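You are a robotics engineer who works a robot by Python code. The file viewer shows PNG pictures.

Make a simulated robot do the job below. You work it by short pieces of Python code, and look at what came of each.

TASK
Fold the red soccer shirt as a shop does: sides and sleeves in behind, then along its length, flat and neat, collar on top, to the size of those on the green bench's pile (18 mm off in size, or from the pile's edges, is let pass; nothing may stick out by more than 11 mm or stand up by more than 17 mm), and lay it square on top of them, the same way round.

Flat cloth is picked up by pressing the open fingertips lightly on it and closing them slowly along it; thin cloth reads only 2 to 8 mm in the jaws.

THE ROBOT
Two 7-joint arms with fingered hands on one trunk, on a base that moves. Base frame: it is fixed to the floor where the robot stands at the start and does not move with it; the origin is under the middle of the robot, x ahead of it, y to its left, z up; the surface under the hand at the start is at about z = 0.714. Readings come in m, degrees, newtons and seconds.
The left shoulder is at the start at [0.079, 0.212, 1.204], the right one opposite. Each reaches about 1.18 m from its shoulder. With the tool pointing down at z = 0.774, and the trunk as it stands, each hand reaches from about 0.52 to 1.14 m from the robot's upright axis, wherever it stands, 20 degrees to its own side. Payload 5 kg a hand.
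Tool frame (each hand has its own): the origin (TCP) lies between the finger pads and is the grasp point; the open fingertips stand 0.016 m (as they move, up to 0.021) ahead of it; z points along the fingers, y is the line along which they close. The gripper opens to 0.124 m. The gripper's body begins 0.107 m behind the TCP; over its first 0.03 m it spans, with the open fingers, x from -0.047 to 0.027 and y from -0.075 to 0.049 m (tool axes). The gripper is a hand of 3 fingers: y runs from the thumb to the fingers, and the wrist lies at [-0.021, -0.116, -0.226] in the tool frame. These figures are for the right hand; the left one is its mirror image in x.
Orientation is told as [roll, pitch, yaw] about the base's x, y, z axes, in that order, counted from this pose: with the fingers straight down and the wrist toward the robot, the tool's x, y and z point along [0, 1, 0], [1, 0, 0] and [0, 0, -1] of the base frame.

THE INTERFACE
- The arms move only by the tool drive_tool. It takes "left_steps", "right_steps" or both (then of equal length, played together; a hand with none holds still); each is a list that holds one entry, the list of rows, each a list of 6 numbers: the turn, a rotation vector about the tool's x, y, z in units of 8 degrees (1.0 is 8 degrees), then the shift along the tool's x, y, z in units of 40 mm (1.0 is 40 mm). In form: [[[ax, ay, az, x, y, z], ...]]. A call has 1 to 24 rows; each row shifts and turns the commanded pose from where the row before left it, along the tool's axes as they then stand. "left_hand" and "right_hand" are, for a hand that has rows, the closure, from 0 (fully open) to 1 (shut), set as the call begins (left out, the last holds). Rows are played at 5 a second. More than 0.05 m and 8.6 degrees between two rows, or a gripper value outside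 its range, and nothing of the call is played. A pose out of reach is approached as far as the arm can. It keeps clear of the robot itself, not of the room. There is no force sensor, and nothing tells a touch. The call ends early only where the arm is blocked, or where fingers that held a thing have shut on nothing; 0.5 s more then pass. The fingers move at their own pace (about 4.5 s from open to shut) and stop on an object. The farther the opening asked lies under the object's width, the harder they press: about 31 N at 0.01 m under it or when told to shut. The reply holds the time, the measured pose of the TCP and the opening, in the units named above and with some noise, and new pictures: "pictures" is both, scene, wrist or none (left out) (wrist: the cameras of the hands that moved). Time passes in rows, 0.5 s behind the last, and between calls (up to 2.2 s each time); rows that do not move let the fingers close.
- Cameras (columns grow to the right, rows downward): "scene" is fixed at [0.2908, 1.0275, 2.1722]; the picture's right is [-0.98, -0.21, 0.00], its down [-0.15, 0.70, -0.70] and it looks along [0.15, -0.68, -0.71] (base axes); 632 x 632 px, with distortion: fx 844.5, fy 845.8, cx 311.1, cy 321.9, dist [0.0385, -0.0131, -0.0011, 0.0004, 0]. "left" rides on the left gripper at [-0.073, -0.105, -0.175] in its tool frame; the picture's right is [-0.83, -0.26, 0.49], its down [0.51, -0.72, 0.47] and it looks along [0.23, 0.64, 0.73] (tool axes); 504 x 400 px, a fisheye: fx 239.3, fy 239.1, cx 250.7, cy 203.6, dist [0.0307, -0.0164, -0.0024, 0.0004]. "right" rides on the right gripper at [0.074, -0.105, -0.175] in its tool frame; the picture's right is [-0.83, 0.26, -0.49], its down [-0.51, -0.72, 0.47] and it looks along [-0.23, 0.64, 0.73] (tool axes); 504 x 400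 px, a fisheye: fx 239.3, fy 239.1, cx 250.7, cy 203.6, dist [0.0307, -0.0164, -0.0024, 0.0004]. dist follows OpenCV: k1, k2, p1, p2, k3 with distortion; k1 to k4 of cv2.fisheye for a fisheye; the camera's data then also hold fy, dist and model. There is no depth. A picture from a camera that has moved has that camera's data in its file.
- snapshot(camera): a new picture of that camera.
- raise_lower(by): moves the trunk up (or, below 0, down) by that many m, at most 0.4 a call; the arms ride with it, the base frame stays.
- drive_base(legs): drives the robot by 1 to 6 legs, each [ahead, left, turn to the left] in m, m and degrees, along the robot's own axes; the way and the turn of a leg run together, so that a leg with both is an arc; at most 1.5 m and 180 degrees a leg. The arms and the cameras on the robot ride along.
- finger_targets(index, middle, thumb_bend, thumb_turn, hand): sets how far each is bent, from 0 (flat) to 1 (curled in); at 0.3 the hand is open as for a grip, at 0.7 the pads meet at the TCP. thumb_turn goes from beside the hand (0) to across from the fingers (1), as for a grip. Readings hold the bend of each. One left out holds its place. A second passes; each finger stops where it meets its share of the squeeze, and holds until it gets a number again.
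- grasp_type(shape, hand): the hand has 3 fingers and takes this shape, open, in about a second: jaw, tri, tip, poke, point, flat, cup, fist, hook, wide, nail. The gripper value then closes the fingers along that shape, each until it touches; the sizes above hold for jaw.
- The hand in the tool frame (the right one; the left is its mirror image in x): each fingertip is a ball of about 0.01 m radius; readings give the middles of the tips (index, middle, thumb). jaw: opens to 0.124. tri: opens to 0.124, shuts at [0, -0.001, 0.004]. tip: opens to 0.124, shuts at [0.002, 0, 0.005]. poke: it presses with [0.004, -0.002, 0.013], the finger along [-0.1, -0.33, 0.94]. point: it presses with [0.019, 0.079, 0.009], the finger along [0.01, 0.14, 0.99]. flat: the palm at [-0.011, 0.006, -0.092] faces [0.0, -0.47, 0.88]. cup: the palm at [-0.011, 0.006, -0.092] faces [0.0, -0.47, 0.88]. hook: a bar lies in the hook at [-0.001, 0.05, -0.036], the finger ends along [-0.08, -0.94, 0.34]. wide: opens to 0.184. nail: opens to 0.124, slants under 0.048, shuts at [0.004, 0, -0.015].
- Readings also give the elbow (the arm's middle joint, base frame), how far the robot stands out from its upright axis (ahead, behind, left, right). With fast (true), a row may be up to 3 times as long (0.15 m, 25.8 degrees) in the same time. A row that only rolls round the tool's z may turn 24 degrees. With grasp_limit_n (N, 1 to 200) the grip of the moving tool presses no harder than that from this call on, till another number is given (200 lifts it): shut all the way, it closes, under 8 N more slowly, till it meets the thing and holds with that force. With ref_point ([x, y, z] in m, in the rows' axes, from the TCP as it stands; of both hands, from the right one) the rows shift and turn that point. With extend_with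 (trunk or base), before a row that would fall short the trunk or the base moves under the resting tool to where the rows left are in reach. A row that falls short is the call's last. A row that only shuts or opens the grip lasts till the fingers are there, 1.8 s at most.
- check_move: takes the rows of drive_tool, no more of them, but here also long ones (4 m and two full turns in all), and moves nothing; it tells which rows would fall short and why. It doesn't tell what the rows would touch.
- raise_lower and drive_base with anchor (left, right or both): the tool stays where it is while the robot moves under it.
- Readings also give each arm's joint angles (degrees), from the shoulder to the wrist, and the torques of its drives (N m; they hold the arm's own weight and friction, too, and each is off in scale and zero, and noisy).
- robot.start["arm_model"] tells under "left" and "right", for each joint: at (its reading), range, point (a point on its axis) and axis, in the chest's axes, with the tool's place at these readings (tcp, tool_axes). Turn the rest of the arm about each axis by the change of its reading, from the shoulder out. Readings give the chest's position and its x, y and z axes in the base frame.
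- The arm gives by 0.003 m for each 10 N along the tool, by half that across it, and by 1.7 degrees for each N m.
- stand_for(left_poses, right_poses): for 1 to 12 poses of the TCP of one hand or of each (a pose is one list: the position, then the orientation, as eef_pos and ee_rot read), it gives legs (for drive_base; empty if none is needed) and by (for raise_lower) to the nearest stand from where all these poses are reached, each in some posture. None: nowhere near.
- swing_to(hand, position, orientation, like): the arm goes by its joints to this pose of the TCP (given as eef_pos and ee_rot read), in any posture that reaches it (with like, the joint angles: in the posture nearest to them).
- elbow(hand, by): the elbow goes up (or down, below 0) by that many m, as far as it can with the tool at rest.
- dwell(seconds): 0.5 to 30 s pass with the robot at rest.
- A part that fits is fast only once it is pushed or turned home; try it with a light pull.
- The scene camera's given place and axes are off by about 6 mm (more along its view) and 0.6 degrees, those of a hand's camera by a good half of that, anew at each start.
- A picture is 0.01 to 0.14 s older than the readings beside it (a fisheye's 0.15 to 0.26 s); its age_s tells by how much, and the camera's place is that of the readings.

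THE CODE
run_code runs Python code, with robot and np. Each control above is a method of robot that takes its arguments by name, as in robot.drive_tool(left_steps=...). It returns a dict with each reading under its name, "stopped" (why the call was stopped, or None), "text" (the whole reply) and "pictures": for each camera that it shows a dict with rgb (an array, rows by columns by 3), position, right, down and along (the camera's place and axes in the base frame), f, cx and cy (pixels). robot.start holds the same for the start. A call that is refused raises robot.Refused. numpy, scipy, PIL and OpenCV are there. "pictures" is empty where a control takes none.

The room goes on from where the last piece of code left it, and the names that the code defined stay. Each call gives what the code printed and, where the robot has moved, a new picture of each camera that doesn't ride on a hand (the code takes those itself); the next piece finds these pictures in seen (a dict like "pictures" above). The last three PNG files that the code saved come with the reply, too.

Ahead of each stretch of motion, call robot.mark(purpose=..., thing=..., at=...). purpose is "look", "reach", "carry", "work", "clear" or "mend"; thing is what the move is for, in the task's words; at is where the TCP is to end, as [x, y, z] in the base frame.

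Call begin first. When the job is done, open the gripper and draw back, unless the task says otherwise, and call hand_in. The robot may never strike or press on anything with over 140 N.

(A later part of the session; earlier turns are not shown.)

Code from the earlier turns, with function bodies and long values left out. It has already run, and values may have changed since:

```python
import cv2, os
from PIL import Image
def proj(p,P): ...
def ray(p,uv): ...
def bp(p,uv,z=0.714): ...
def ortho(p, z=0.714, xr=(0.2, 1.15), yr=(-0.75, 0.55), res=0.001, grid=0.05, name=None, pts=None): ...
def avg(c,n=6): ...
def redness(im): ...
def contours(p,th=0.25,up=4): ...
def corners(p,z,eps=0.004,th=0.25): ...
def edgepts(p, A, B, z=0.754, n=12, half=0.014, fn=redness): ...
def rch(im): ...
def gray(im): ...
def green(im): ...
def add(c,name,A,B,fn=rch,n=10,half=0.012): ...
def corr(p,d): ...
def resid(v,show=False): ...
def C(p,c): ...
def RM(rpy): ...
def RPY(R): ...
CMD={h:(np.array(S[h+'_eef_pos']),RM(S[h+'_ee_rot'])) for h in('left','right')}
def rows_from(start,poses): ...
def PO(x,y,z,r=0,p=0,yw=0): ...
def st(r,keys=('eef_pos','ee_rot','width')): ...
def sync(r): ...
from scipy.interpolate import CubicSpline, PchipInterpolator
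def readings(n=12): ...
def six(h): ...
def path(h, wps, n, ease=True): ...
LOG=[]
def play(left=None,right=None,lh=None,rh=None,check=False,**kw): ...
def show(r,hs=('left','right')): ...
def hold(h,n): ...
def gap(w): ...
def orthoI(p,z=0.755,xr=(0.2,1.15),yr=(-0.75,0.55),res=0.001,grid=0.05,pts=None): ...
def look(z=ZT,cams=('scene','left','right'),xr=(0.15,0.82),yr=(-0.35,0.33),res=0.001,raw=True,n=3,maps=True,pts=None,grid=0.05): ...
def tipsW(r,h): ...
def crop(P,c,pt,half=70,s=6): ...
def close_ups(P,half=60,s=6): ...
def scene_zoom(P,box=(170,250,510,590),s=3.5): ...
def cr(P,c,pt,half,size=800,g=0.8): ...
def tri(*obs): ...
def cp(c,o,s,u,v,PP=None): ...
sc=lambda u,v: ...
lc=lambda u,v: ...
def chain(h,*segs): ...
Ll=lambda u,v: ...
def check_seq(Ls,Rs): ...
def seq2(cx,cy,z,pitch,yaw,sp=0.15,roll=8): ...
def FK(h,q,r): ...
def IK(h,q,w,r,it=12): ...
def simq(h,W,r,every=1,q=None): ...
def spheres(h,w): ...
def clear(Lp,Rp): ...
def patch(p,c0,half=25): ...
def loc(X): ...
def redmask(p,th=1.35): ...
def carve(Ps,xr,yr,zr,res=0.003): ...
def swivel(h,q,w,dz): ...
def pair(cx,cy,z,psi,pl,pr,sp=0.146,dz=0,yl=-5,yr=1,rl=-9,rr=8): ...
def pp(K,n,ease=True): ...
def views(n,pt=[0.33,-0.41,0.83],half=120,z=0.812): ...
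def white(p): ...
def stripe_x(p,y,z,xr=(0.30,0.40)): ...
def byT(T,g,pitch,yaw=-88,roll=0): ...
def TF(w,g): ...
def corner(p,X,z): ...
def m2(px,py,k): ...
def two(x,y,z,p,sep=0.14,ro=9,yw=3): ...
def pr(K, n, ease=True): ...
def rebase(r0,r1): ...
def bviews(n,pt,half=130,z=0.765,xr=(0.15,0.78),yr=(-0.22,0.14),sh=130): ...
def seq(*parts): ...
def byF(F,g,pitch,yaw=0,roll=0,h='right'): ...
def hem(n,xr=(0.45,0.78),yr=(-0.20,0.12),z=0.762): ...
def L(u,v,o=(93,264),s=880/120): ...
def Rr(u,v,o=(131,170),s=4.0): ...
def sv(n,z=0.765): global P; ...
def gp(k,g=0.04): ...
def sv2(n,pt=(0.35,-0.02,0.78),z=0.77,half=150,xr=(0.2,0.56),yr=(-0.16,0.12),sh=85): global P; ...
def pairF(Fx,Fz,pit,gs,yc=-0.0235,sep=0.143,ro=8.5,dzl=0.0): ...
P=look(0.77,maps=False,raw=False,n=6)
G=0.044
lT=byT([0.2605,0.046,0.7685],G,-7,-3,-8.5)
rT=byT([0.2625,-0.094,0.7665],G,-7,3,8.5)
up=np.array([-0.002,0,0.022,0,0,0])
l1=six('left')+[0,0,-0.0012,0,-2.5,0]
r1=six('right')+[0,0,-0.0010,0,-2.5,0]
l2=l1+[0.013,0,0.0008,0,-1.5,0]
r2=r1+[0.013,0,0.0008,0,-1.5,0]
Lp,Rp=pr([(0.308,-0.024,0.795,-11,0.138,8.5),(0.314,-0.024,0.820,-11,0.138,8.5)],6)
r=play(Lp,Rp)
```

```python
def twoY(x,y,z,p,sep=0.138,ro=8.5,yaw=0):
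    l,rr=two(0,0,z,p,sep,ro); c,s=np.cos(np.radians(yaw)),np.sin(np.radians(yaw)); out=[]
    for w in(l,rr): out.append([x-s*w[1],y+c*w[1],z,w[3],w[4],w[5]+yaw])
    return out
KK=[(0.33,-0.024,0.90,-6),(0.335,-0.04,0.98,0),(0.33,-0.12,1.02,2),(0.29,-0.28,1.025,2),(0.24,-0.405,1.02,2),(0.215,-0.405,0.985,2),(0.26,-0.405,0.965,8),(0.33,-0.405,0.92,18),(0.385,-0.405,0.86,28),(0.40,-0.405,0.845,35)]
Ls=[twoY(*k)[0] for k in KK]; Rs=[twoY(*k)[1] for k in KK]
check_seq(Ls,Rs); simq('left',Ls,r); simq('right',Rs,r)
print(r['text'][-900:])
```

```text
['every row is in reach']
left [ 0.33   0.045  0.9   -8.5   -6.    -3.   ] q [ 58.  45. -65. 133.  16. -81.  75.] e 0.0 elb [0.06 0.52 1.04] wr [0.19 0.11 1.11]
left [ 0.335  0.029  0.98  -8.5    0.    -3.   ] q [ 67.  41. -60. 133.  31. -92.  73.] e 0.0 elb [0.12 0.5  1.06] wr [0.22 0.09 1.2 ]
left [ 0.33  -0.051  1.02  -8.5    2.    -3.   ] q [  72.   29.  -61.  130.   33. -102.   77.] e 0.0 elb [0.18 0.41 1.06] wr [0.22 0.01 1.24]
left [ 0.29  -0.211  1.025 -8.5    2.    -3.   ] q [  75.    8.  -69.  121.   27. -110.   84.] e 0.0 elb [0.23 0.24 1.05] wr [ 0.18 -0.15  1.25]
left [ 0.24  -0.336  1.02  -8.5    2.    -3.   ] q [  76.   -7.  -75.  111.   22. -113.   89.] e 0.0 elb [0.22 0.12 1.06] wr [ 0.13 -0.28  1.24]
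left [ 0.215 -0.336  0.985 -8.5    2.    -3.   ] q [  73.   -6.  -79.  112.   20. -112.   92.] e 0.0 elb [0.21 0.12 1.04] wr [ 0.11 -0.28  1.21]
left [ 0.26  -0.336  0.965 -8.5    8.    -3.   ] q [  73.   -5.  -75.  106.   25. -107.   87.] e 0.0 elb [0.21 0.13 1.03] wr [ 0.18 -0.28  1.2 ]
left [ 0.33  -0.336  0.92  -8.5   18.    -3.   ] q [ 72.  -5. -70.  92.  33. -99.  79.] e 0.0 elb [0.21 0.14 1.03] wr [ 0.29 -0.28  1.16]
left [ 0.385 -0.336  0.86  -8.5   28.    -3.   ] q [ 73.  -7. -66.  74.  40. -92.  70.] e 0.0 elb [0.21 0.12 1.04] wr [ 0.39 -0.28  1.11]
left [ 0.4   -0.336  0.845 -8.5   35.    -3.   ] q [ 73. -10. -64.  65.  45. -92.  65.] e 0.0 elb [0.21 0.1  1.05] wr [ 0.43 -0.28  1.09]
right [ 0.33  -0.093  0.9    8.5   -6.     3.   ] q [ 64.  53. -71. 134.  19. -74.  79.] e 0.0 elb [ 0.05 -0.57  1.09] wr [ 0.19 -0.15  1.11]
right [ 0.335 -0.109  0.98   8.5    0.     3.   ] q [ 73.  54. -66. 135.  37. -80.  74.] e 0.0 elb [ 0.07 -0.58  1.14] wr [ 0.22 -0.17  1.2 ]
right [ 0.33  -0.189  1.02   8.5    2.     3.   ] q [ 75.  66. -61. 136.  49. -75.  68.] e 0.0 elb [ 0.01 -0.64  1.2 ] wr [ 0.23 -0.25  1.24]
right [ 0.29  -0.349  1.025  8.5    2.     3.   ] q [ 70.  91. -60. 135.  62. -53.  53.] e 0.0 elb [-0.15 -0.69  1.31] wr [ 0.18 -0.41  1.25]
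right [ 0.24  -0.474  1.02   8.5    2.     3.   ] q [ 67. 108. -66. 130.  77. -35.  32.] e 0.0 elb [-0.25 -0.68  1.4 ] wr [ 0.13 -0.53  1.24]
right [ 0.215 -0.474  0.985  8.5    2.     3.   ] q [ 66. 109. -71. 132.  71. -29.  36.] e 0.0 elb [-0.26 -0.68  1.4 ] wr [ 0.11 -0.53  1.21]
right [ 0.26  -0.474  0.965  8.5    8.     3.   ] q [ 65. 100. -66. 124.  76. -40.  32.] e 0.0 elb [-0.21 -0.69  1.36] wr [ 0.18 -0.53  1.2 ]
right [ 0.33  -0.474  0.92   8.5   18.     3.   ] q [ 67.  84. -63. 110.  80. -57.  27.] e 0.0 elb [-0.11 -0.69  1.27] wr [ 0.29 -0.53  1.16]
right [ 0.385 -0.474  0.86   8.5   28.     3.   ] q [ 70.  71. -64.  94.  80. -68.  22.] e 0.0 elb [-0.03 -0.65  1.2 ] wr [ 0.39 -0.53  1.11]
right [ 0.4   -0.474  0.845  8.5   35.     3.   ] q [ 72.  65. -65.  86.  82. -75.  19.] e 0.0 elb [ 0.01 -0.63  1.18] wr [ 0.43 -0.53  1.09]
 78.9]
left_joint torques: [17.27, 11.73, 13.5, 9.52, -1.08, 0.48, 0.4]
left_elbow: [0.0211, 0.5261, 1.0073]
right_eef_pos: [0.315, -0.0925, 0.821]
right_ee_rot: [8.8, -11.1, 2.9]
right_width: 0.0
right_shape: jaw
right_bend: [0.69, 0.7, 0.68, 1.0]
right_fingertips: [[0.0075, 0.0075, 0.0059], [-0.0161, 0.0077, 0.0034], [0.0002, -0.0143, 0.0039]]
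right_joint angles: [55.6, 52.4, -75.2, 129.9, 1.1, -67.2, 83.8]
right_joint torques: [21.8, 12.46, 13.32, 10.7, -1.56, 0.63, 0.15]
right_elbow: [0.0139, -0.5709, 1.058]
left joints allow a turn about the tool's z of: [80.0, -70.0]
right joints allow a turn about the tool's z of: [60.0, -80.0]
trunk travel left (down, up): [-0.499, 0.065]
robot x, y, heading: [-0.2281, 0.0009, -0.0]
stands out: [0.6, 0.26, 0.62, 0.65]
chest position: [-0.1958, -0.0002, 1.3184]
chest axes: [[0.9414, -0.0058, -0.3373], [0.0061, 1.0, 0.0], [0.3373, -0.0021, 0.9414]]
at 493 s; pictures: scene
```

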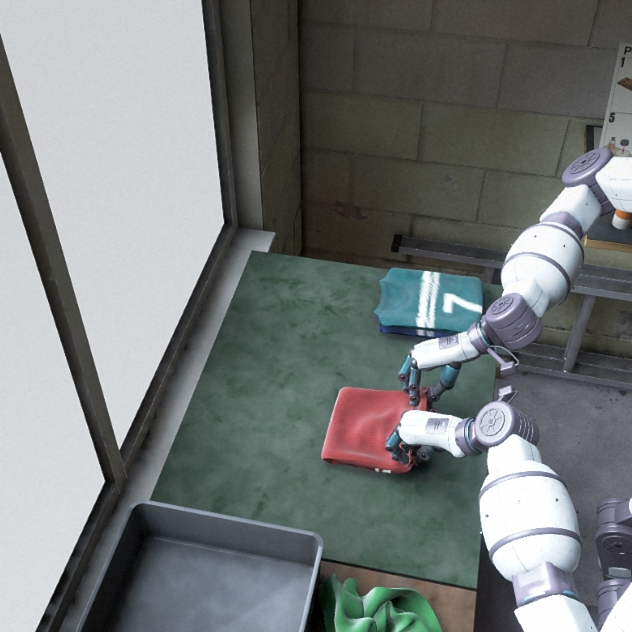

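```python
for i in range(83,106):
    q=LOG[i]; print(i,q['right_eef_pos'],q['right_elbow'],q.get('stands out'),q.get('robot x, y, heading'))
Pn={c:C(avg(c,3),c) for c in('scene',)}
im=Pn['scene']['rgb'][0:400,330:632]
Image.fromarray(cv2.resize((255*(im/255.)**0.6).astype(np.uint8),None,fx=3,fy=3,interpolation=cv2.INTER_CUBIC)).save('w54.png')
Image.fromarray(cv2.resize((255*(robot.start['pictures']['scene']['rgb']/255.)**0.6).astype(np.uint8),None,fx=1.8,fy=1.8,interpolation=cv2.INTER_CUBIC)).save('w55.png')
```

```text
83 [0.4579, -0.2353, 1.0719] [0.094, -0.6061, 1.2901] [0.81, 0.26, 0.44, 0.68] [-0.2317, 0.0031, -0.1]
84 [0.4926, -0.4778, 1.0654] [-0.0718, -0.6788, 1.3019] [0.77, 0.26, 0.28, 0.76] [-0.2317, 0.0032, -0.1]
85 [0.4922, -0.477, 1.066] [-0.034, -0.5811, 1.0408] [0.77, 0.26, 0.28, 0.67] [-0.2317, 0.0031, -0.1]
86 [0.4594, -0.4908, 1.0595] [-0.069, -0.5899, 1.039] [0.74, 0.26, 0.28, 0.68] [-0.2316, 0.0032, -0.1]
87 [0.4227, -0.4709, 1.0157] [-0.1217, -0.5769, 1.007] [0.7, 0.26, 0.28, 0.66] [-0.2317, 0.0032, -0.1]
88 [0.3292, -0.4866, 0.9965] [-0.237, -0.545, 0.9721] [0.6, 0.26, 0.28, 0.64] [-0.2316, 0.0031, -0.1]
89 [0.4638, -0.4745, 1.0595] [-0.067, -0.593, 1.0431] [0.74, 0.26, 0.28, 0.68] [-0.2316, 0.0032, -0.1]
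90 [0.3689, -0.4714, 0.992] [-0.1971, -0.5649, 0.988] [0.64, 0.26, 0.28, 0.66] [-0.2317, 0.0032, -0.1]
91 [0.2786, -0.4764, 0.9253] [-0.3211, -0.495, 0.952] [0.55, 0.26, 0.28, 0.64] [-0.2317, 0.0032, -0.1]
92 [0.2299, -0.4828, 0.8624] [-0.387, -0.4381, 0.9451] [0.5, 0.26, 0.28, 0.63] [-0.2316, 0.0032, -0.1]
93 [0.2241, -0.4833, 0.8359] [-0.398, -0.418, 0.939] [0.49, 0.26, 0.28, 0.63] [-0.2316, 0.0032, -0.1]
94 [0.2136, -0.4877, 0.8948] [-0.3881, -0.4661, 0.964] [0.51, 0.26, 0.28, 0.63] [-0.2317, 0.0032, -0.1]
95 [0.3663, -0.4744, 0.9149] [-0.1038, -0.627, 1.0849] [0.7, 0.26, 0.32, 0.72] [-0.2316, 0.0032, -0.1]
96 [0.4713, -0.4848, 0.9352] [0.004, -0.5872, 1.0742] [0.77, 0.26, 0.34, 0.7] [-0.2316, 0.0032, -0.1]
97 [0.4712, -0.4848, 0.935] [0.004, -0.5872, 1.0742] [0.77, 0.26, 0.33, 0.7] [-0.2316, 0.0032, -0.1]
98 [0.4711, -0.4847, 0.9351] [0.004, -0.5872, 1.0742] [0.77, 0.26, 0.34, 0.7] [-0.2316, 0.0032, -0.1]
99 [0.4712, -0.4847, 0.9351] [0.004, -0.5872, 1.0742] [0.77, 0.26, 0.36, 0.7] [-0.2316, 0.0032, -0.1]
100 [0.4709, -0.4847, 0.935] [0.004, -0.5872, 1.0742] [0.77, 0.26, 0.33, 0.7] [-0.2317, 0.0032, -0.1]
101 [0.4712, -0.4848, 0.935] [0.004, -0.586, 1.0741] [0.77, 0.26, 0.37, 0.7] [-0.2317, 0.0032, -0.1]
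102 [0.2226, -0.4718, 0.8261] [-0.3882, -0.4622, 0.9601] [0.52, 0.26, 0.28, 0.62] [-0.2317, 0.0032, -0.1]
103 [0.2335, -0.4722, 0.8654] [-0.382, -0.4698, 0.963] [0.51, 0.26, 0.28, 0.62] [-0.2316, 0.0031, -0.1]
104 [0.3065, -0.1085, 1.0603] [0.0809, -0.521, 1.0529] [0.6, 0.26, 0.6, 0.61] [-0.2316, 0.0031, -0.1]
105 [0.1778, -0.1076, 1.0606] [-0.0461, -0.5199, 1.053] [0.6, 0.26, 0.6, 0.61] [-0.3562, 0.0024, -0.3]
at 493 s; pictures: w54.png, w55.png
```

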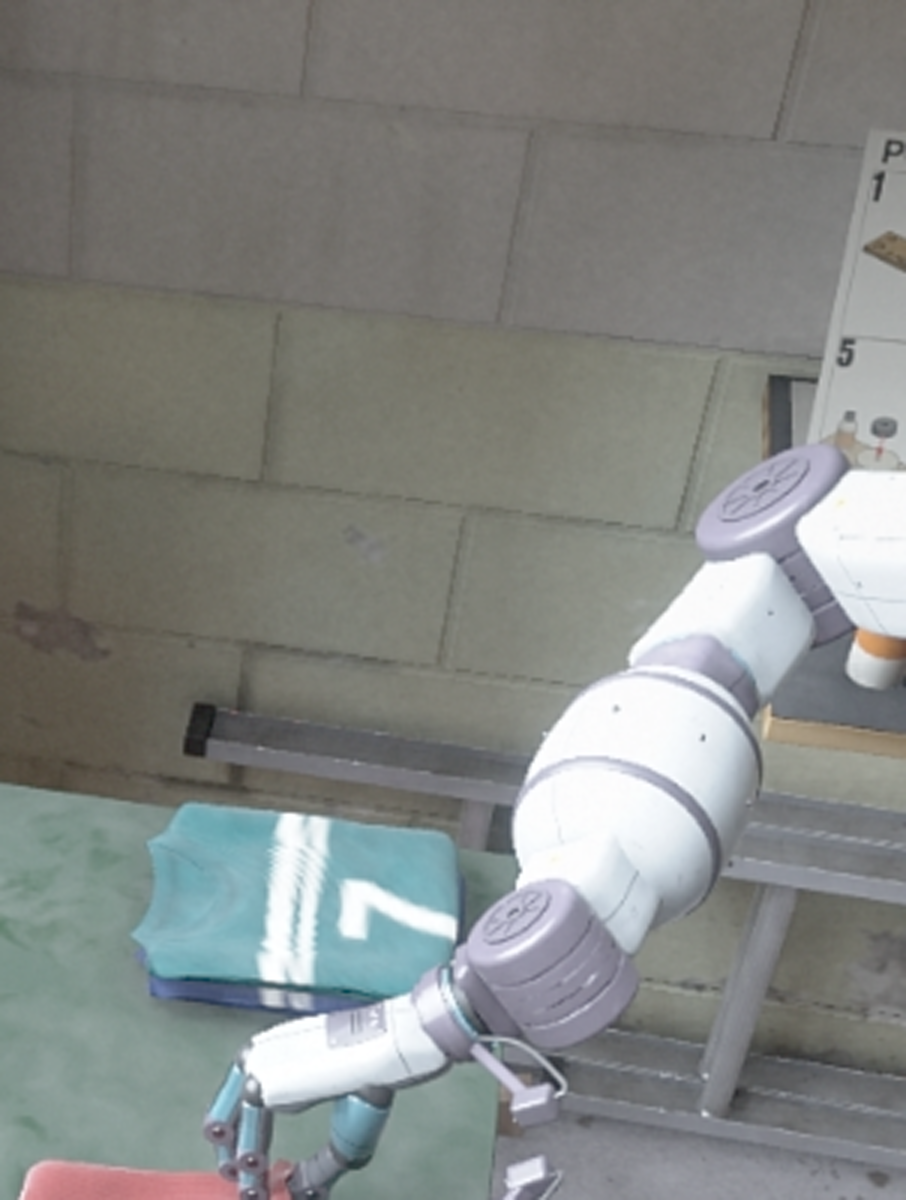

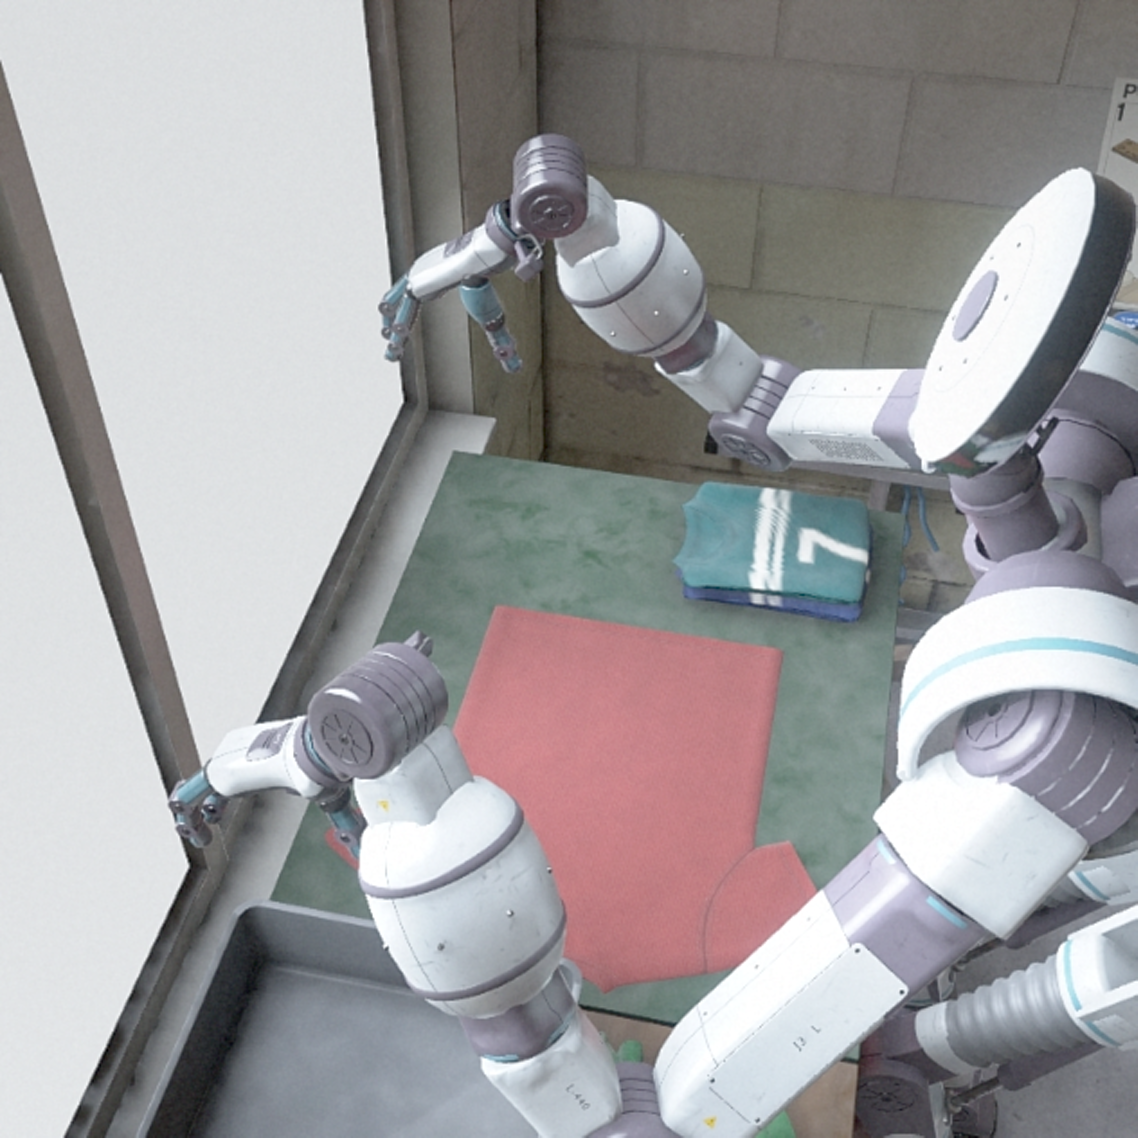

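View /workdir/runs/start0/room.png

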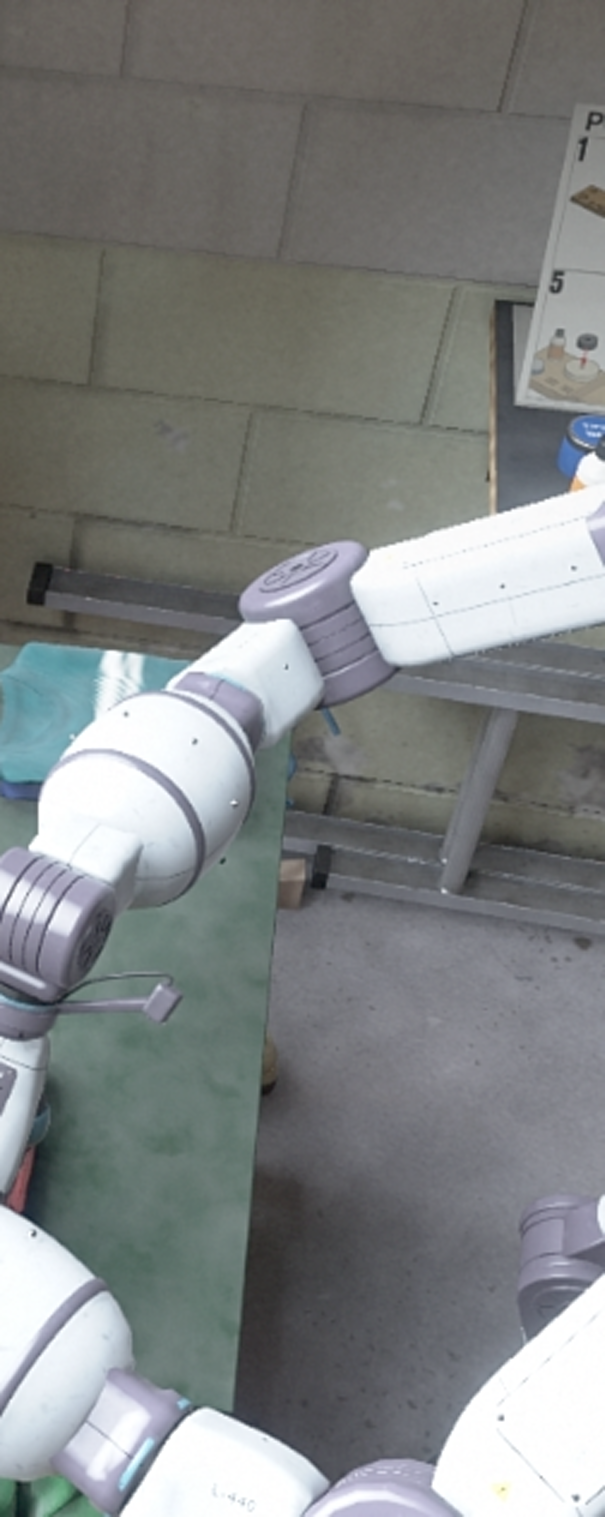

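```python
q=LOG[124]; Rt=RM(q['left_ee_rot']); pc=dict(P['left'])
Rn=RM(r['left_ee_rot']); pn=np.array(r['left_eef_pos'])
pc['position']=np.array(q['left_eef_pos'])+Rt@Rn.T@(P['left']['position']-pn)
for k in('right','down','along'): pc[k]=Rt@Rn.T@np.array(P['left'][k])
print('poster top left',tri((pc,np.array([545,68])/1.9),(Pn['scene'],np.array([330+870/3,130/3]))))
print('shelf front corner',tri((pc,np.array([588,150])/1.9),(Pn['scene'],np.array([330+765/3,715/3]))))
for y in(-0.85,-0.9,-0.95,-1.0): 
    d=ray(Pn['scene'],np.array([330+770/3,378/3]))[0]; print(y,(Pn['scene']['position']+d*(y-Pn['scene']['position'][1])/d[1]).round(3))
print('bottle base',bp(Pn['scene'],np.array([330+872/3,675/3]),0.87))
```

```text
poster top left (array([-0.025 , -1.0231,  1.1451]), [0.1, 0.3])
shelf front corner (array([ 0.0479, -0.5803,  0.9004]), [12.7, 21.5])
-0.85 [ 0.024 -0.85   1.016]
-0.9 [ 0.017 -0.9    0.986]
-0.95 [ 0.009 -0.95   0.955]
-1.0 [ 0.002 -1.     0.924]
bottle base [[-0.0876 -0.6737  0.87  ]]
at 493 s; pictures: none, as the robot has not moved
```

```python
def prY(K,n,ease=True):
    W=np.array([np.r_[six('left'),six('right')]]+[np.r_[twoY(*k)[0],twoY(*k)[1]] for k in K],float)
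    d=np.maximum(np.maximum(np.linalg.norm(np.diff(W[:,:3],axis=0),axis=1),np.linalg.norm(np.diff(W[:,6:9],axis=0),axis=1)),np.abs(np.diff(W[:,[3,4,5,9,10,11]],axis=0)).max(1)/200)+1e-6
    s=np.r_[0,np.cumsum(d)]/d.sum(); t=np.arange(1,n+1)/n
    if ease: t=0.35*t+0.65*(0.5-0.5*np.cos(np.pi*t))
    X=PchipInterpolator(s,W)(t); return X[:,:6],X[:,6:]
K=[(0.328,-0.024,0.90,-9),(0.338,-0.032,0.965,-6),(0.335,-0.11,1.012,-6,0.138,8.5,0.5),(0.295,-0.27,1.022,-7,0.138,8.5,1.5),(0.24,-0.410,1.015,-8,0.138,8.5,2)]
Lp,Rp=prY(K,24); print(min(clear(Lp,Rp))); play(Lp,Rp,check=True); simq('left',Lp,r,8); simq('right',Rp,r,4)
```

```text
0.012
left_steps max step 0.035 1.5
right_steps max step 0.035 1.5
['every row is in reach']
left [  0.316   0.045   0.83   -8.5   -10.856  -3.   ] q [ 51.  45. -69. 130.   1. -73.  79.] e 0.0 elb [0.02 0.53 1.01] wr [0.16 0.11 1.02]
left [ 0.337  0.015  0.99  -8.5   -6.    -2.873] q [ 66.  39. -61. 135.  24. -92.  74.] e 0.0 elb [0.12 0.49 1.05] wr [0.2  0.08 1.2 ]
left [ 0.286 -0.223  1.022 -8.5   -7.15  -1.402] q [  73.    6.  -73.  123.   13. -112.   84.] e 0.0 elb [0.21 0.23 1.03] wr [ 0.14 -0.17  1.23]
left [ 0.238 -0.341  1.015 -8.5   -8.    -1.   ] q [  73.   -8.  -79.  112.    8. -115.   88.] e 0.0 elb [0.2  0.11 1.04] wr [ 0.09 -0.28  1.22]
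right [  0.316  -0.093   0.83    8.5   -10.856   3.   ] q [ 56.  53. -75. 131.   2. -68.  83.] e 0.0 elb [ 0.02 -0.57  1.06] wr [ 0.16 -0.16  1.02]
right [ 0.327 -0.093  0.897  8.5   -9.111  3.   ] q [ 62.  53. -72. 134.  13. -73.  80.] e 0.0 elb [ 0.04 -0.58  1.09] wr [ 0.18 -0.16  1.1 ]
right [ 0.338 -0.123  0.99   8.5   -6.     3.127] q [ 71.  57. -66. 138.  31. -77.  75.] e 0.0 elb [ 0.05 -0.6   1.15] wr [ 0.2  -0.19  1.2 ]
right [ 0.324 -0.246  1.019  8.5   -6.281  3.949] q [ 70.  77. -62. 139.  42. -60.  68.] e 0.0 elb [-0.07 -0.67  1.24] wr [ 0.19 -0.31  1.22]
right [ 0.29  -0.361  1.022  8.5   -7.15   4.598] q [ 67.  96. -64. 137.  49. -39.  59.] e 0.0 elb [-0.19 -0.69  1.34] wr [ 0.15 -0.43  1.23]
right [ 0.258 -0.444  1.018  8.5   -7.74   4.908] q [ 64. 108. -67. 133.  58. -24.  48.] e 0.0 elb [-0.25 -0.68  1.4 ] wr [ 0.12 -0.51  1.22]
right [ 0.242 -0.479  1.015  8.5   -8.     5.   ] q [ 60. 112. -67. 131.  64. -17.  40.] e 0.0 elb [-0.27 -0.67  1.43] wr [ 0.1  -0.55  1.22]
at 493 s; pictures: scene
```

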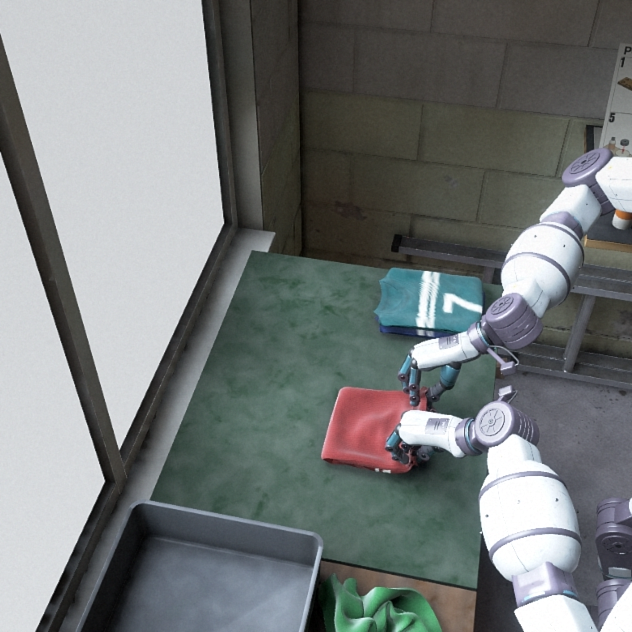

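```python
K=[(0.328,-0.024,0.90,-7),(0.338,-0.032,0.965,-2),(0.335,-0.11,1.010,1,0.138,8.5,0.5),(0.295,-0.27,1.018,2,0.138,8.5,1.5),(0.24,-0.410,1.010,3,0.138,8.5,2)]
Lp,Rp=prY(K,24); Lp[:,3]-=4.5*np.clip((np.arange(24)-7)/11,0,1)
print(min(clear(Lp,Rp))); play(Lp,Rp,check=True); simq('left',Lp,r,8); simq('right',Rp,r,23)
r=play(Lp,Rp); show(r)
def pv(n,pt=(0.26,-0.41,0.88),half=150,z=0.80,sp=(0.30,-0.40,0.86),sh=95):
    global P
    P=look(z,maps=False,raw=False,n=3)
    Image.fromarray(np.hstack([cr(P,c,pt,half,900,0.55) for c in('left','right')])).save(f'p{n}a.png')
    Image.fromarray(cr(P,'scene',sp,sh,1000,0.65)).save(f'p{n}b.png')
    Image.fromarray((255*(np.hstack([orthoI(P[c],z,(0.14,0.50),(-0.55,-0.27),0.00045,0.02) for c in ('scene','left','right')])/255.)**0.65).astype(np.uint8)).save(f'p{n}c.png')
pv(1)
```

```text
0.011
left_steps max step 0.035 2.2
right_steps max step 0.035 2.2
['every row is in reach']
left [  0.316   0.045   0.829  -8.5   -10.645  -3.   ] q [ 51.  45. -69. 130.   1. -74.  79.] e 0.0 elb [0.02 0.53 1.01] wr [0.16 0.11 1.02]
left [ 0.337  0.014  0.989 -8.909 -0.415 -2.872] q [ 68.  39. -60. 133.  31. -93.  74.] e 0.0 elb [0.13 0.48 1.06] wr [0.22 0.08 1.21]
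left [  0.286  -0.224   1.018 -12.182   2.152  -1.401] q [  73.    8.  -69.  121.   25. -109.   87.] e 0.0 elb [0.22 0.24 1.04] wr [ 0.18 -0.15  1.24]
left [  0.238  -0.341   1.01  -13.      3.     -1.   ] q [  73.   -6.  -74.  112.   20. -111.   92.] e 0.0 elb [0.21 0.12 1.04] wr [ 0.13 -0.27  1.23]
right [  0.316  -0.093   0.829   8.5   -10.645   3.   ] q [ 56.  53. -75. 131.   3. -68.  83.] e 0.0 elb [ 0.02 -0.57  1.06] wr [ 0.16 -0.16  1.02]
right [ 0.242 -0.479  1.01   8.5    3.     5.   ] q [ 67. 106. -66. 128.  80. -35.  27.] e 0.0 elb [-0.25 -0.68  1.39] wr [ 0.14 -0.54  1.24]
t 497.9 None
left cmd [ 0.2376 -0.341   1.01  ] [-13.   3.  -1.] | is [0.2369, -0.3421, 1.0127] [-13.0, 2.8, -1.2] w 0.0
   tips [[-0.0092, 0.0046, 0.0054], [0.0167, 0.0055, 0.0035], [0.0001, -0.0168, 0.0037]] bend [0.7, 0.71, 0.68, 1.0]
   q [90.7, -3.4, -86.4, 111.8, 36.7, -101.6, 109.2] tau [26.74, -5.67, 19.13, 3.57, -1.0, -0.05, 0.41] elb [0.2742, 0.145, 1.1567]
right cmd [ 0.2424 -0.479   1.01  ] [8.5 3.  5. ] | is [0.2419, -0.4793, 1.0104] [8.7, 2.9, 4.5] w 0.0
   tips [[0.0075, 0.0075, 0.0059], [-0.016, 0.007, 0.004], [0.0002, -0.0143, 0.0039]] bend [0.69, 0.71, 0.68, 1.0]
   q [67.7, 106.5, -66.6, 128.4, 80.3, -35.0, 27.8] tau [8.6, 24.55, 16.8, 0.43, -0.27, 1.28, 0.05] elb [-0.2492, -0.6799, 1.3918]
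left origin 166 100 scale 3.0
right origin 31 103 scale 3.0
scene origin 350 187 scale 5.2631578947368425
at 498 s; pictures: scene, p1a.png, p1b.png, p1c.png
```

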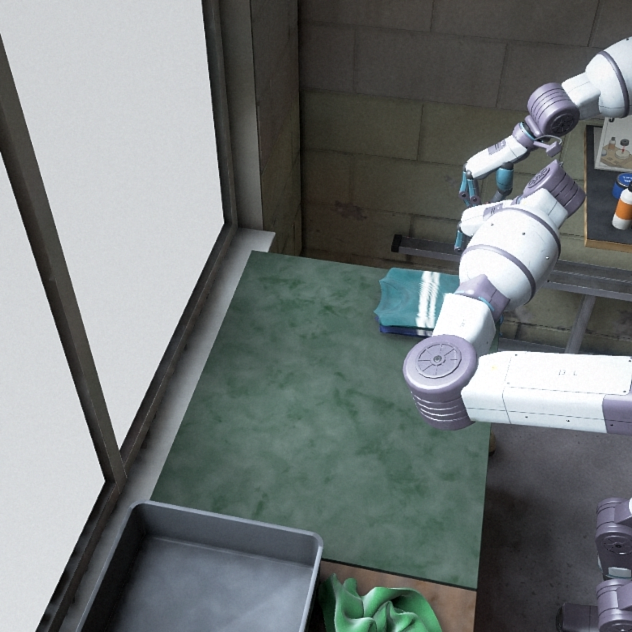

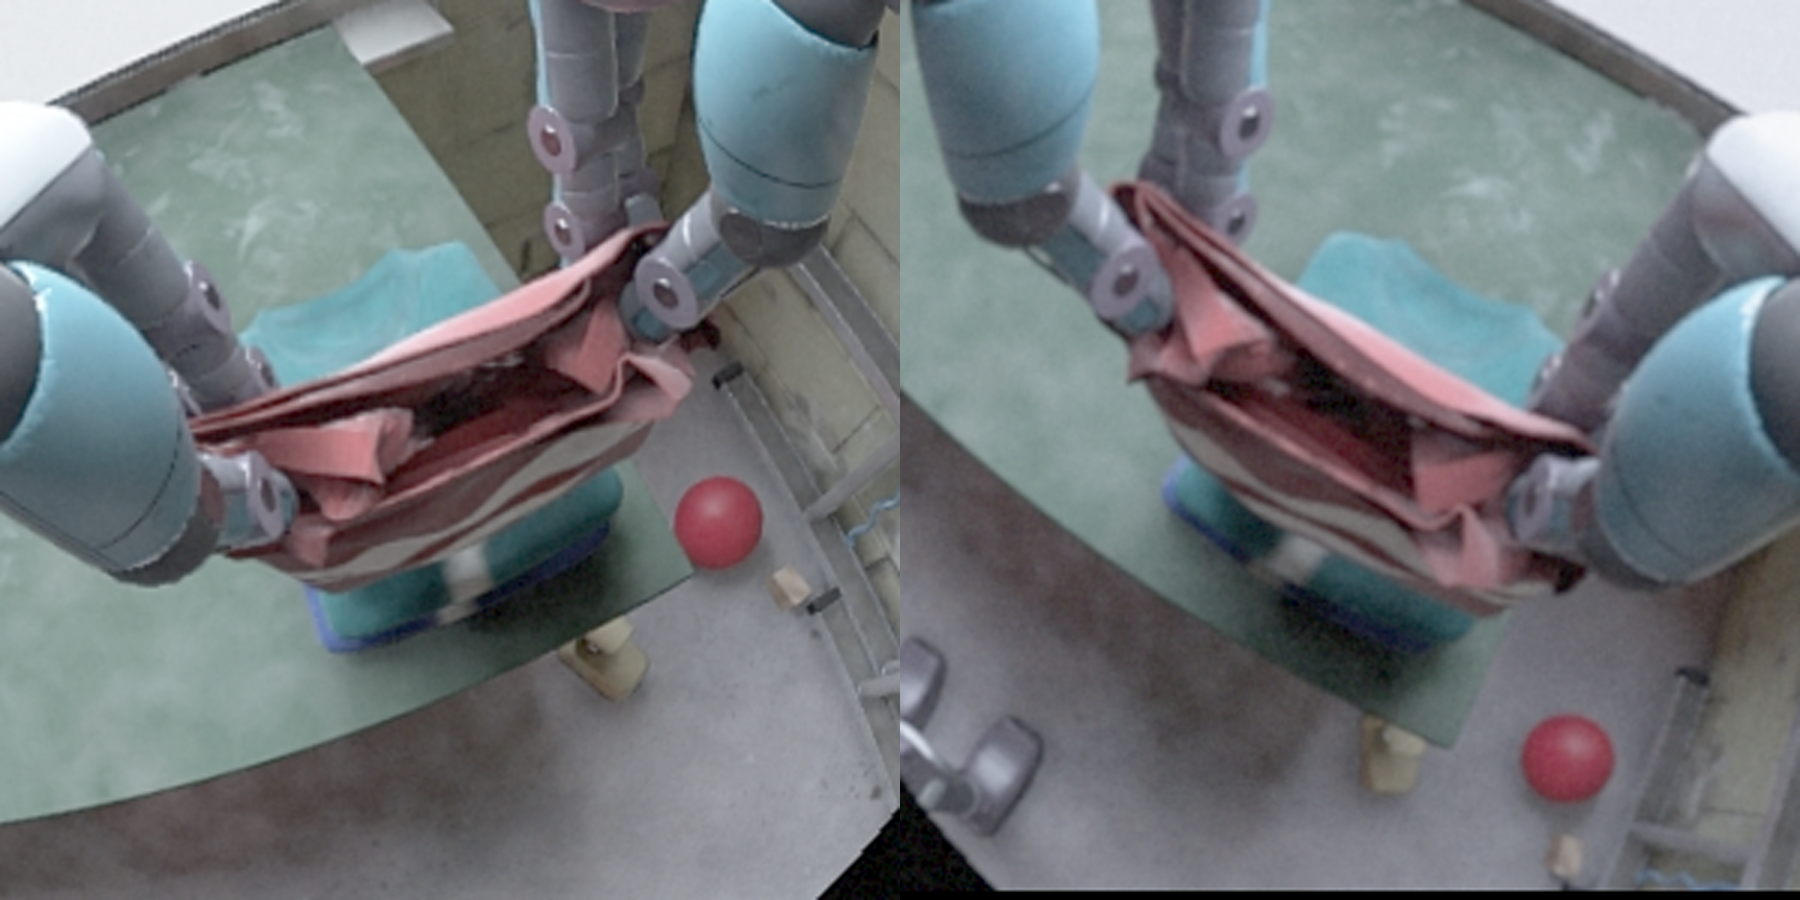

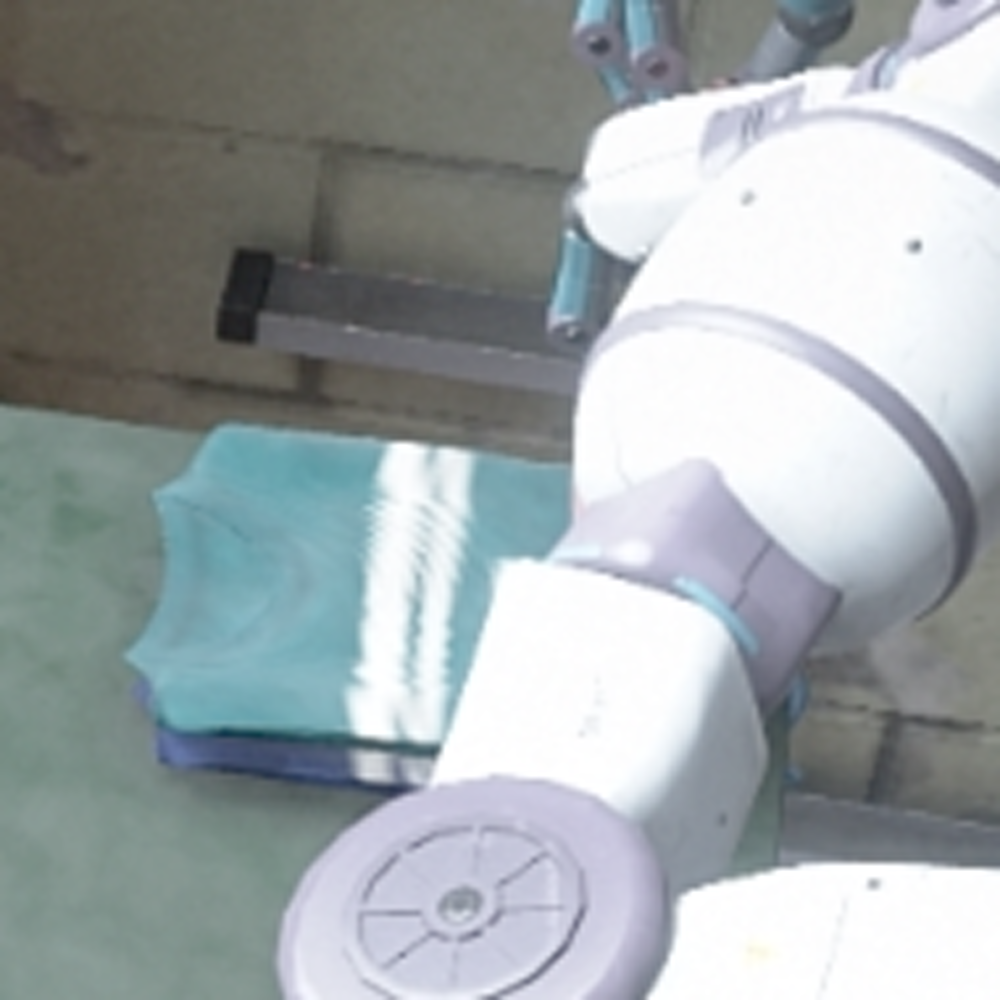

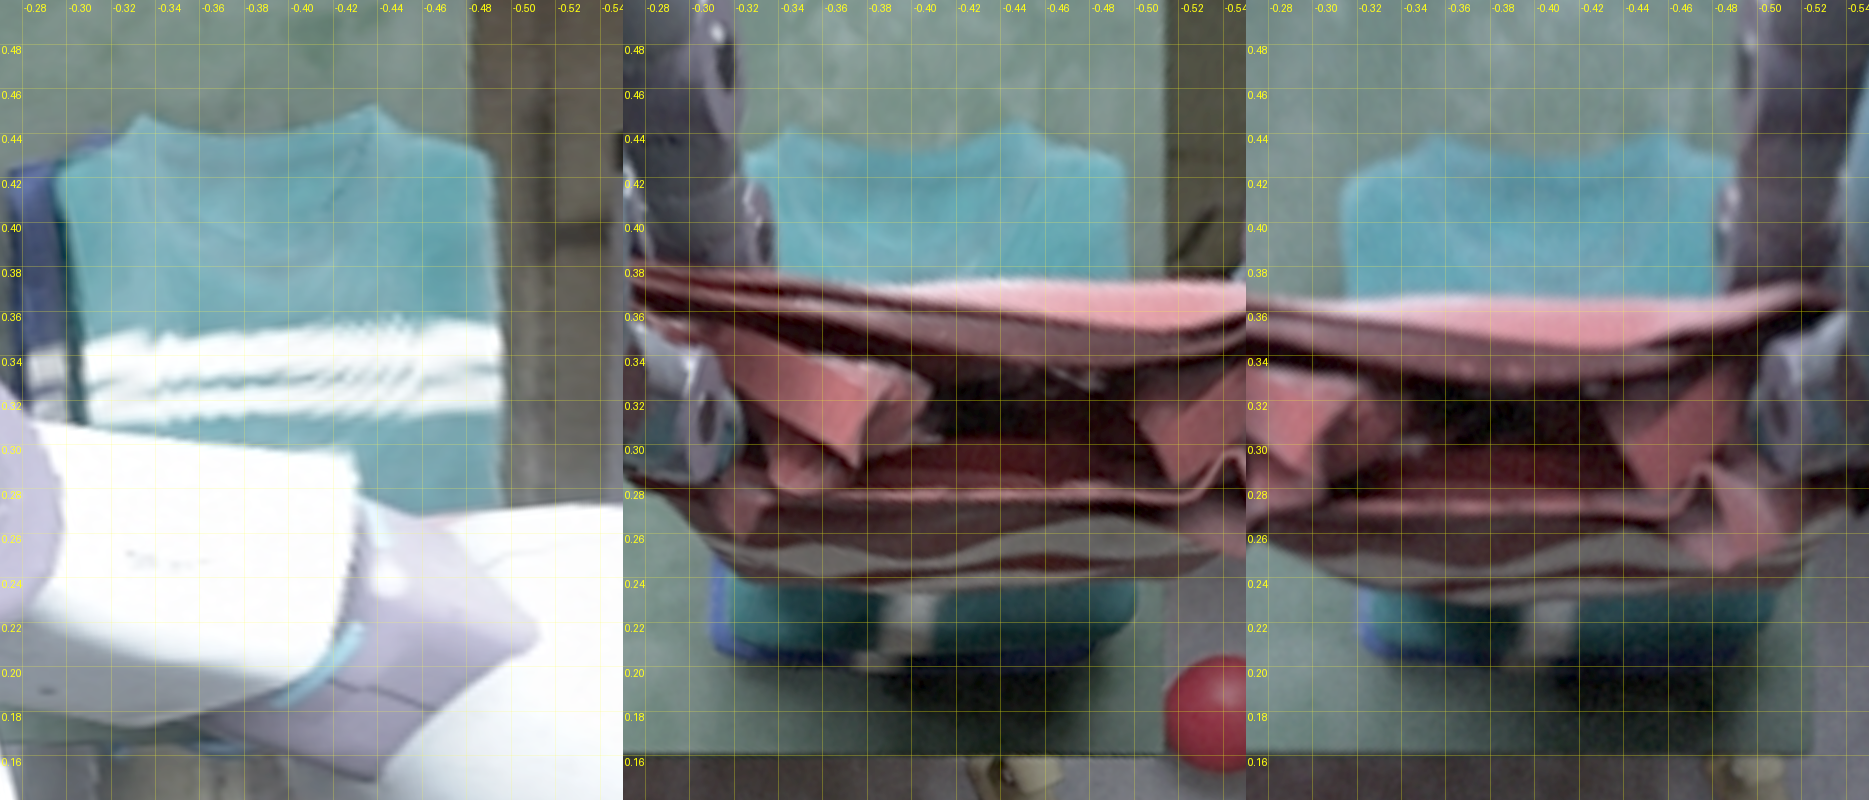

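```python
P=look(0.8,maps=False,raw=False,n=8)
Image.fromarray(np.hstack([cr(P,c,[0.235,-0.41,0.84],90,900,0.42) for c in('left','right')])).save('w56.png')
Image.fromarray(cr(P,'scene',[0.25,-0.40,0.86],45,900,0.7)).save('w57.png')
for c in P: print(c,P[c]['position'].round(3))
u=np.array([350+577/5.263,187+505/5.263]); d=ray(P['scene'],u)[0]
for y in(-0.32,-0.36,-0.41,-0.46,-0.5): print((P['scene']['position']+d*(y-P['scene']['position'][1])/d[1]).round(3))
```

```text
left origin 234 183 scale 5.0
right origin 81 185 scale 5.0
scene origin 422 240 scale 10.0
scene [0.291 1.022 2.165]
left [ 0.14  -0.369  1.204]
right [ 0.145 -0.442  1.199]
[ 0.268 -0.32   0.936]
[ 0.267 -0.36   0.9  ]
[ 0.266 -0.41   0.854]
[ 0.265 -0.46   0.808]
[ 0.265 -0.5    0.771]
at 499 s; pictures: w56.png, w57.png
```

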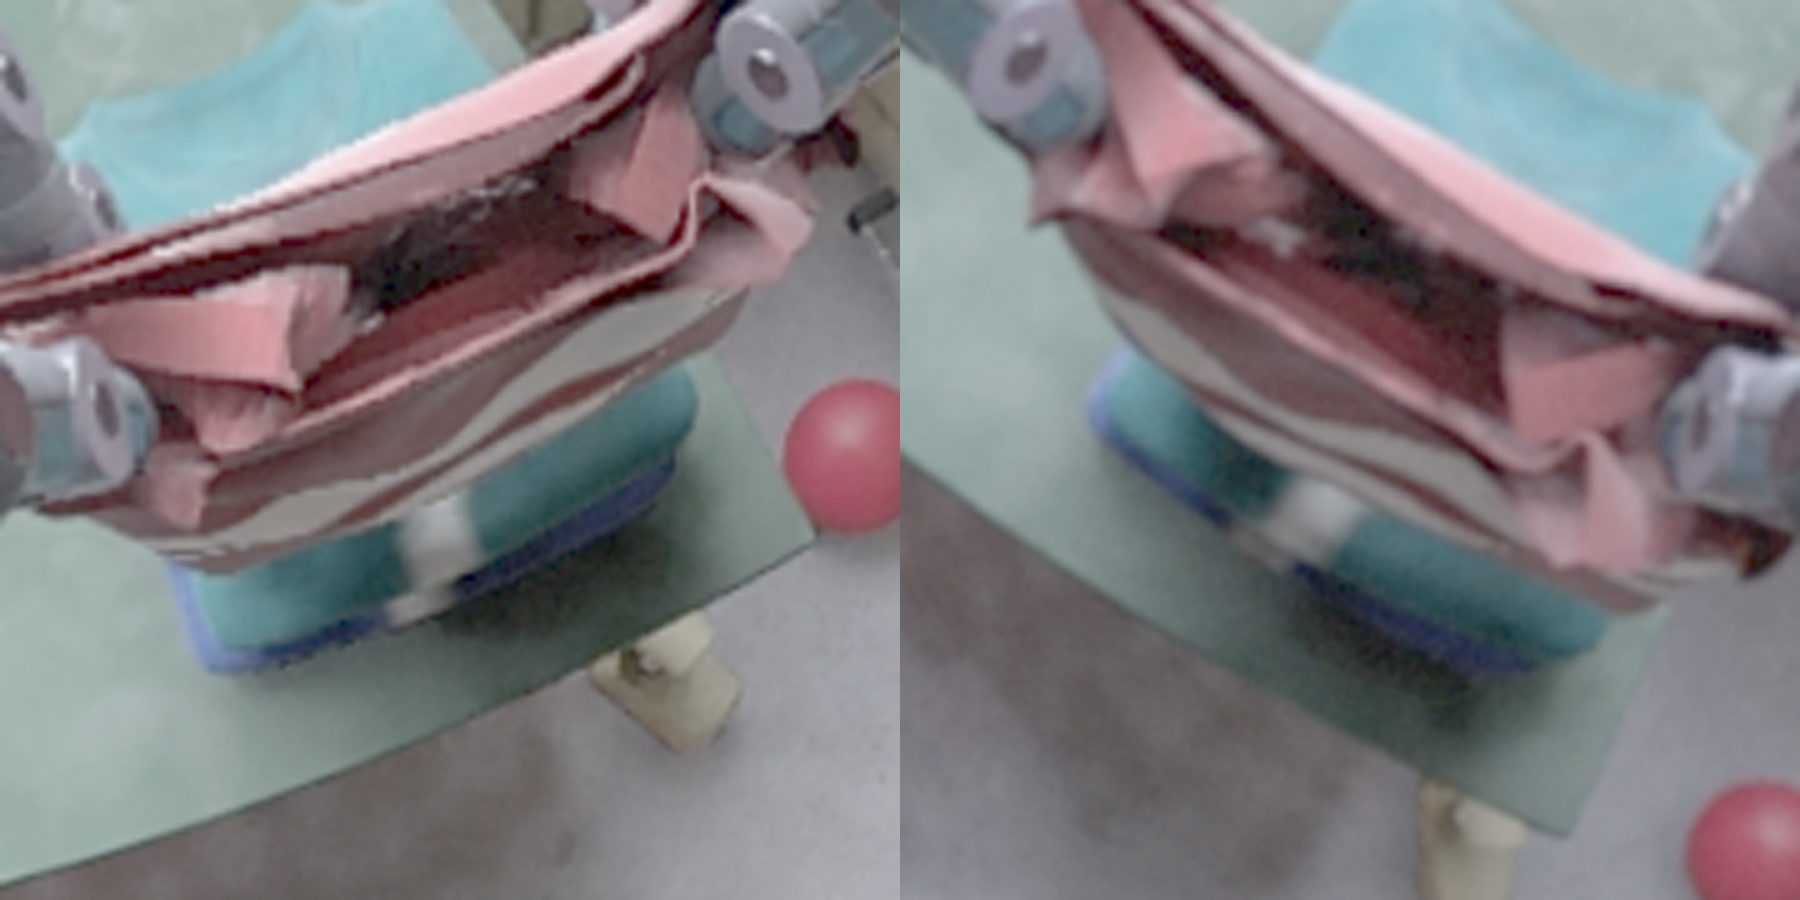

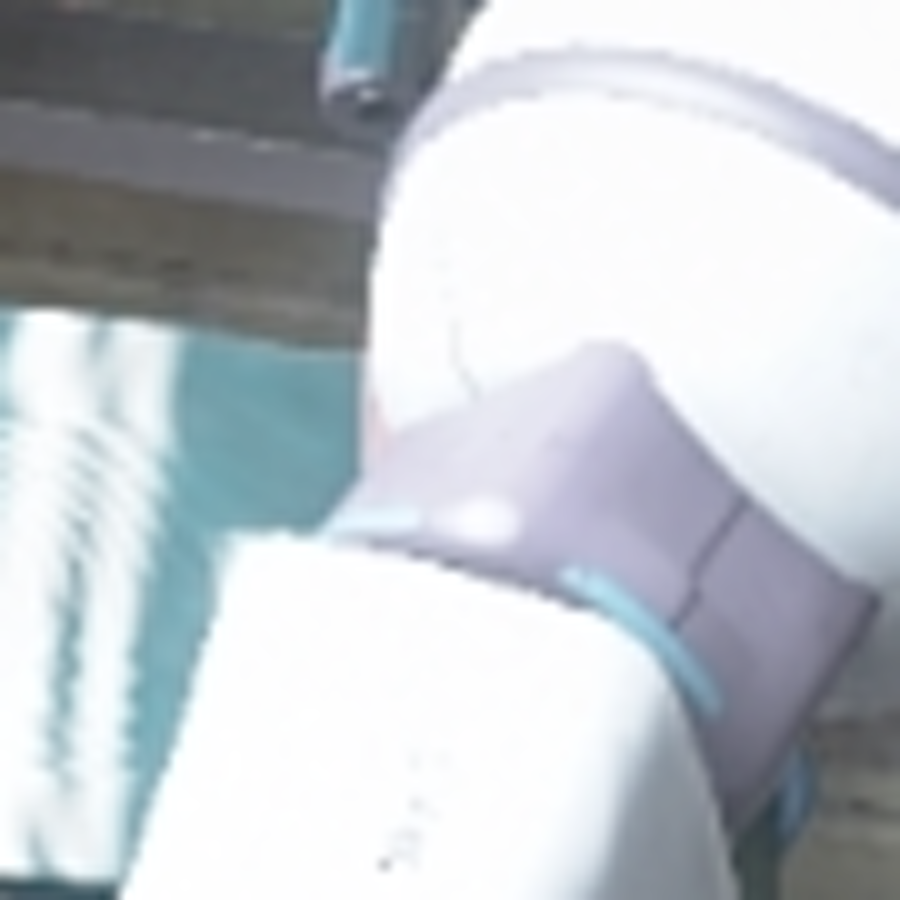

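```python
K=[(0.220,-0.412,1.002,3,0.138,8.5,2),(0.210,-0.413,0.989,3,0.138,8.5,2)]
A=prY(K,6); A[0][:,3]=-13
sv_=dict(CMD); CMD['left']=PO(*A[0][-1]); CMD['right']=PO(*A[1][-1])
K=[(0.224,-0.4125,0.981,4,0.138,8.5,2),(0.252,-0.4115,0.968,7,0.138,8.5,2),(0.288,-0.410,0.942,11,0.138,8.5,2),(0.315,-0.409,0.918,14,0.138,8.5,2)]
B=prY(K,12); B[0][:,3]=np.linspace(-13,-9,12); CMD.update(sv_)
Lp=np.vstack([A[0],B[0]]); Rp=np.vstack([A[1],B[1]]); print(min(clear(Lp,Rp))); play(Lp,Rp,check=True)
r=play(Lp,Rp); show(r); pv(2,pt=(0.28,-0.41,0.84),half=160)
```

```text
0.007
left_steps max step 0.015 1.6
right_steps max step 0.015 1.5
['every row is in reach']
t 502.9 None
left cmd [ 0.3126 -0.34    0.918 ] [-9. 14. -1.] | is [0.3127, -0.3408, 0.9209] [-9.3, 13.7, -1.1] w 0.0
   tips [[-0.0096, 0.0048, 0.0058], [0.0167, 0.0055, 0.0035], [0.0001, -0.0168, 0.0037]] bend [0.7, 0.71, 0.68, 1.0]
   q [89.4, -1.5, -89.0, 95.7, 45.8, -88.0, 99.5] tau [29.1, -5.43, 18.49, 5.35, -0.91, 0.29, 0.38] elb [0.2718, 0.16, 1.1471]
right cmd [ 0.3174 -0.478   0.918 ] [ 8.5 14.   5. ] | is [0.3178, -0.477, 0.9188] [8.7, 13.7, 5.0] w 0.0
   tips [[0.0075, 0.0063, 0.0057], [-0.016, 0.007, 0.004], [0.0001, -0.0161, 0.0037]] bend [0.69, 0.71, 0.68, 1.0]
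   q [65.0, 87.7, -63.6, 113.0, 79.0, -49.4, 25.7] tau [16.24, 24.73, 17.64, 2.24, -0.23, 1.03, 0.05] elb [-0.1341, -0.689, 1.2879]
left origin 174 100 scale 2.8125
right origin 8 107 scale 2.8125
scene origin 350 187 scale 5.2631578947368425
at 503 s; pictures: scene, p2a.png, p2b.png, p2c.png
```

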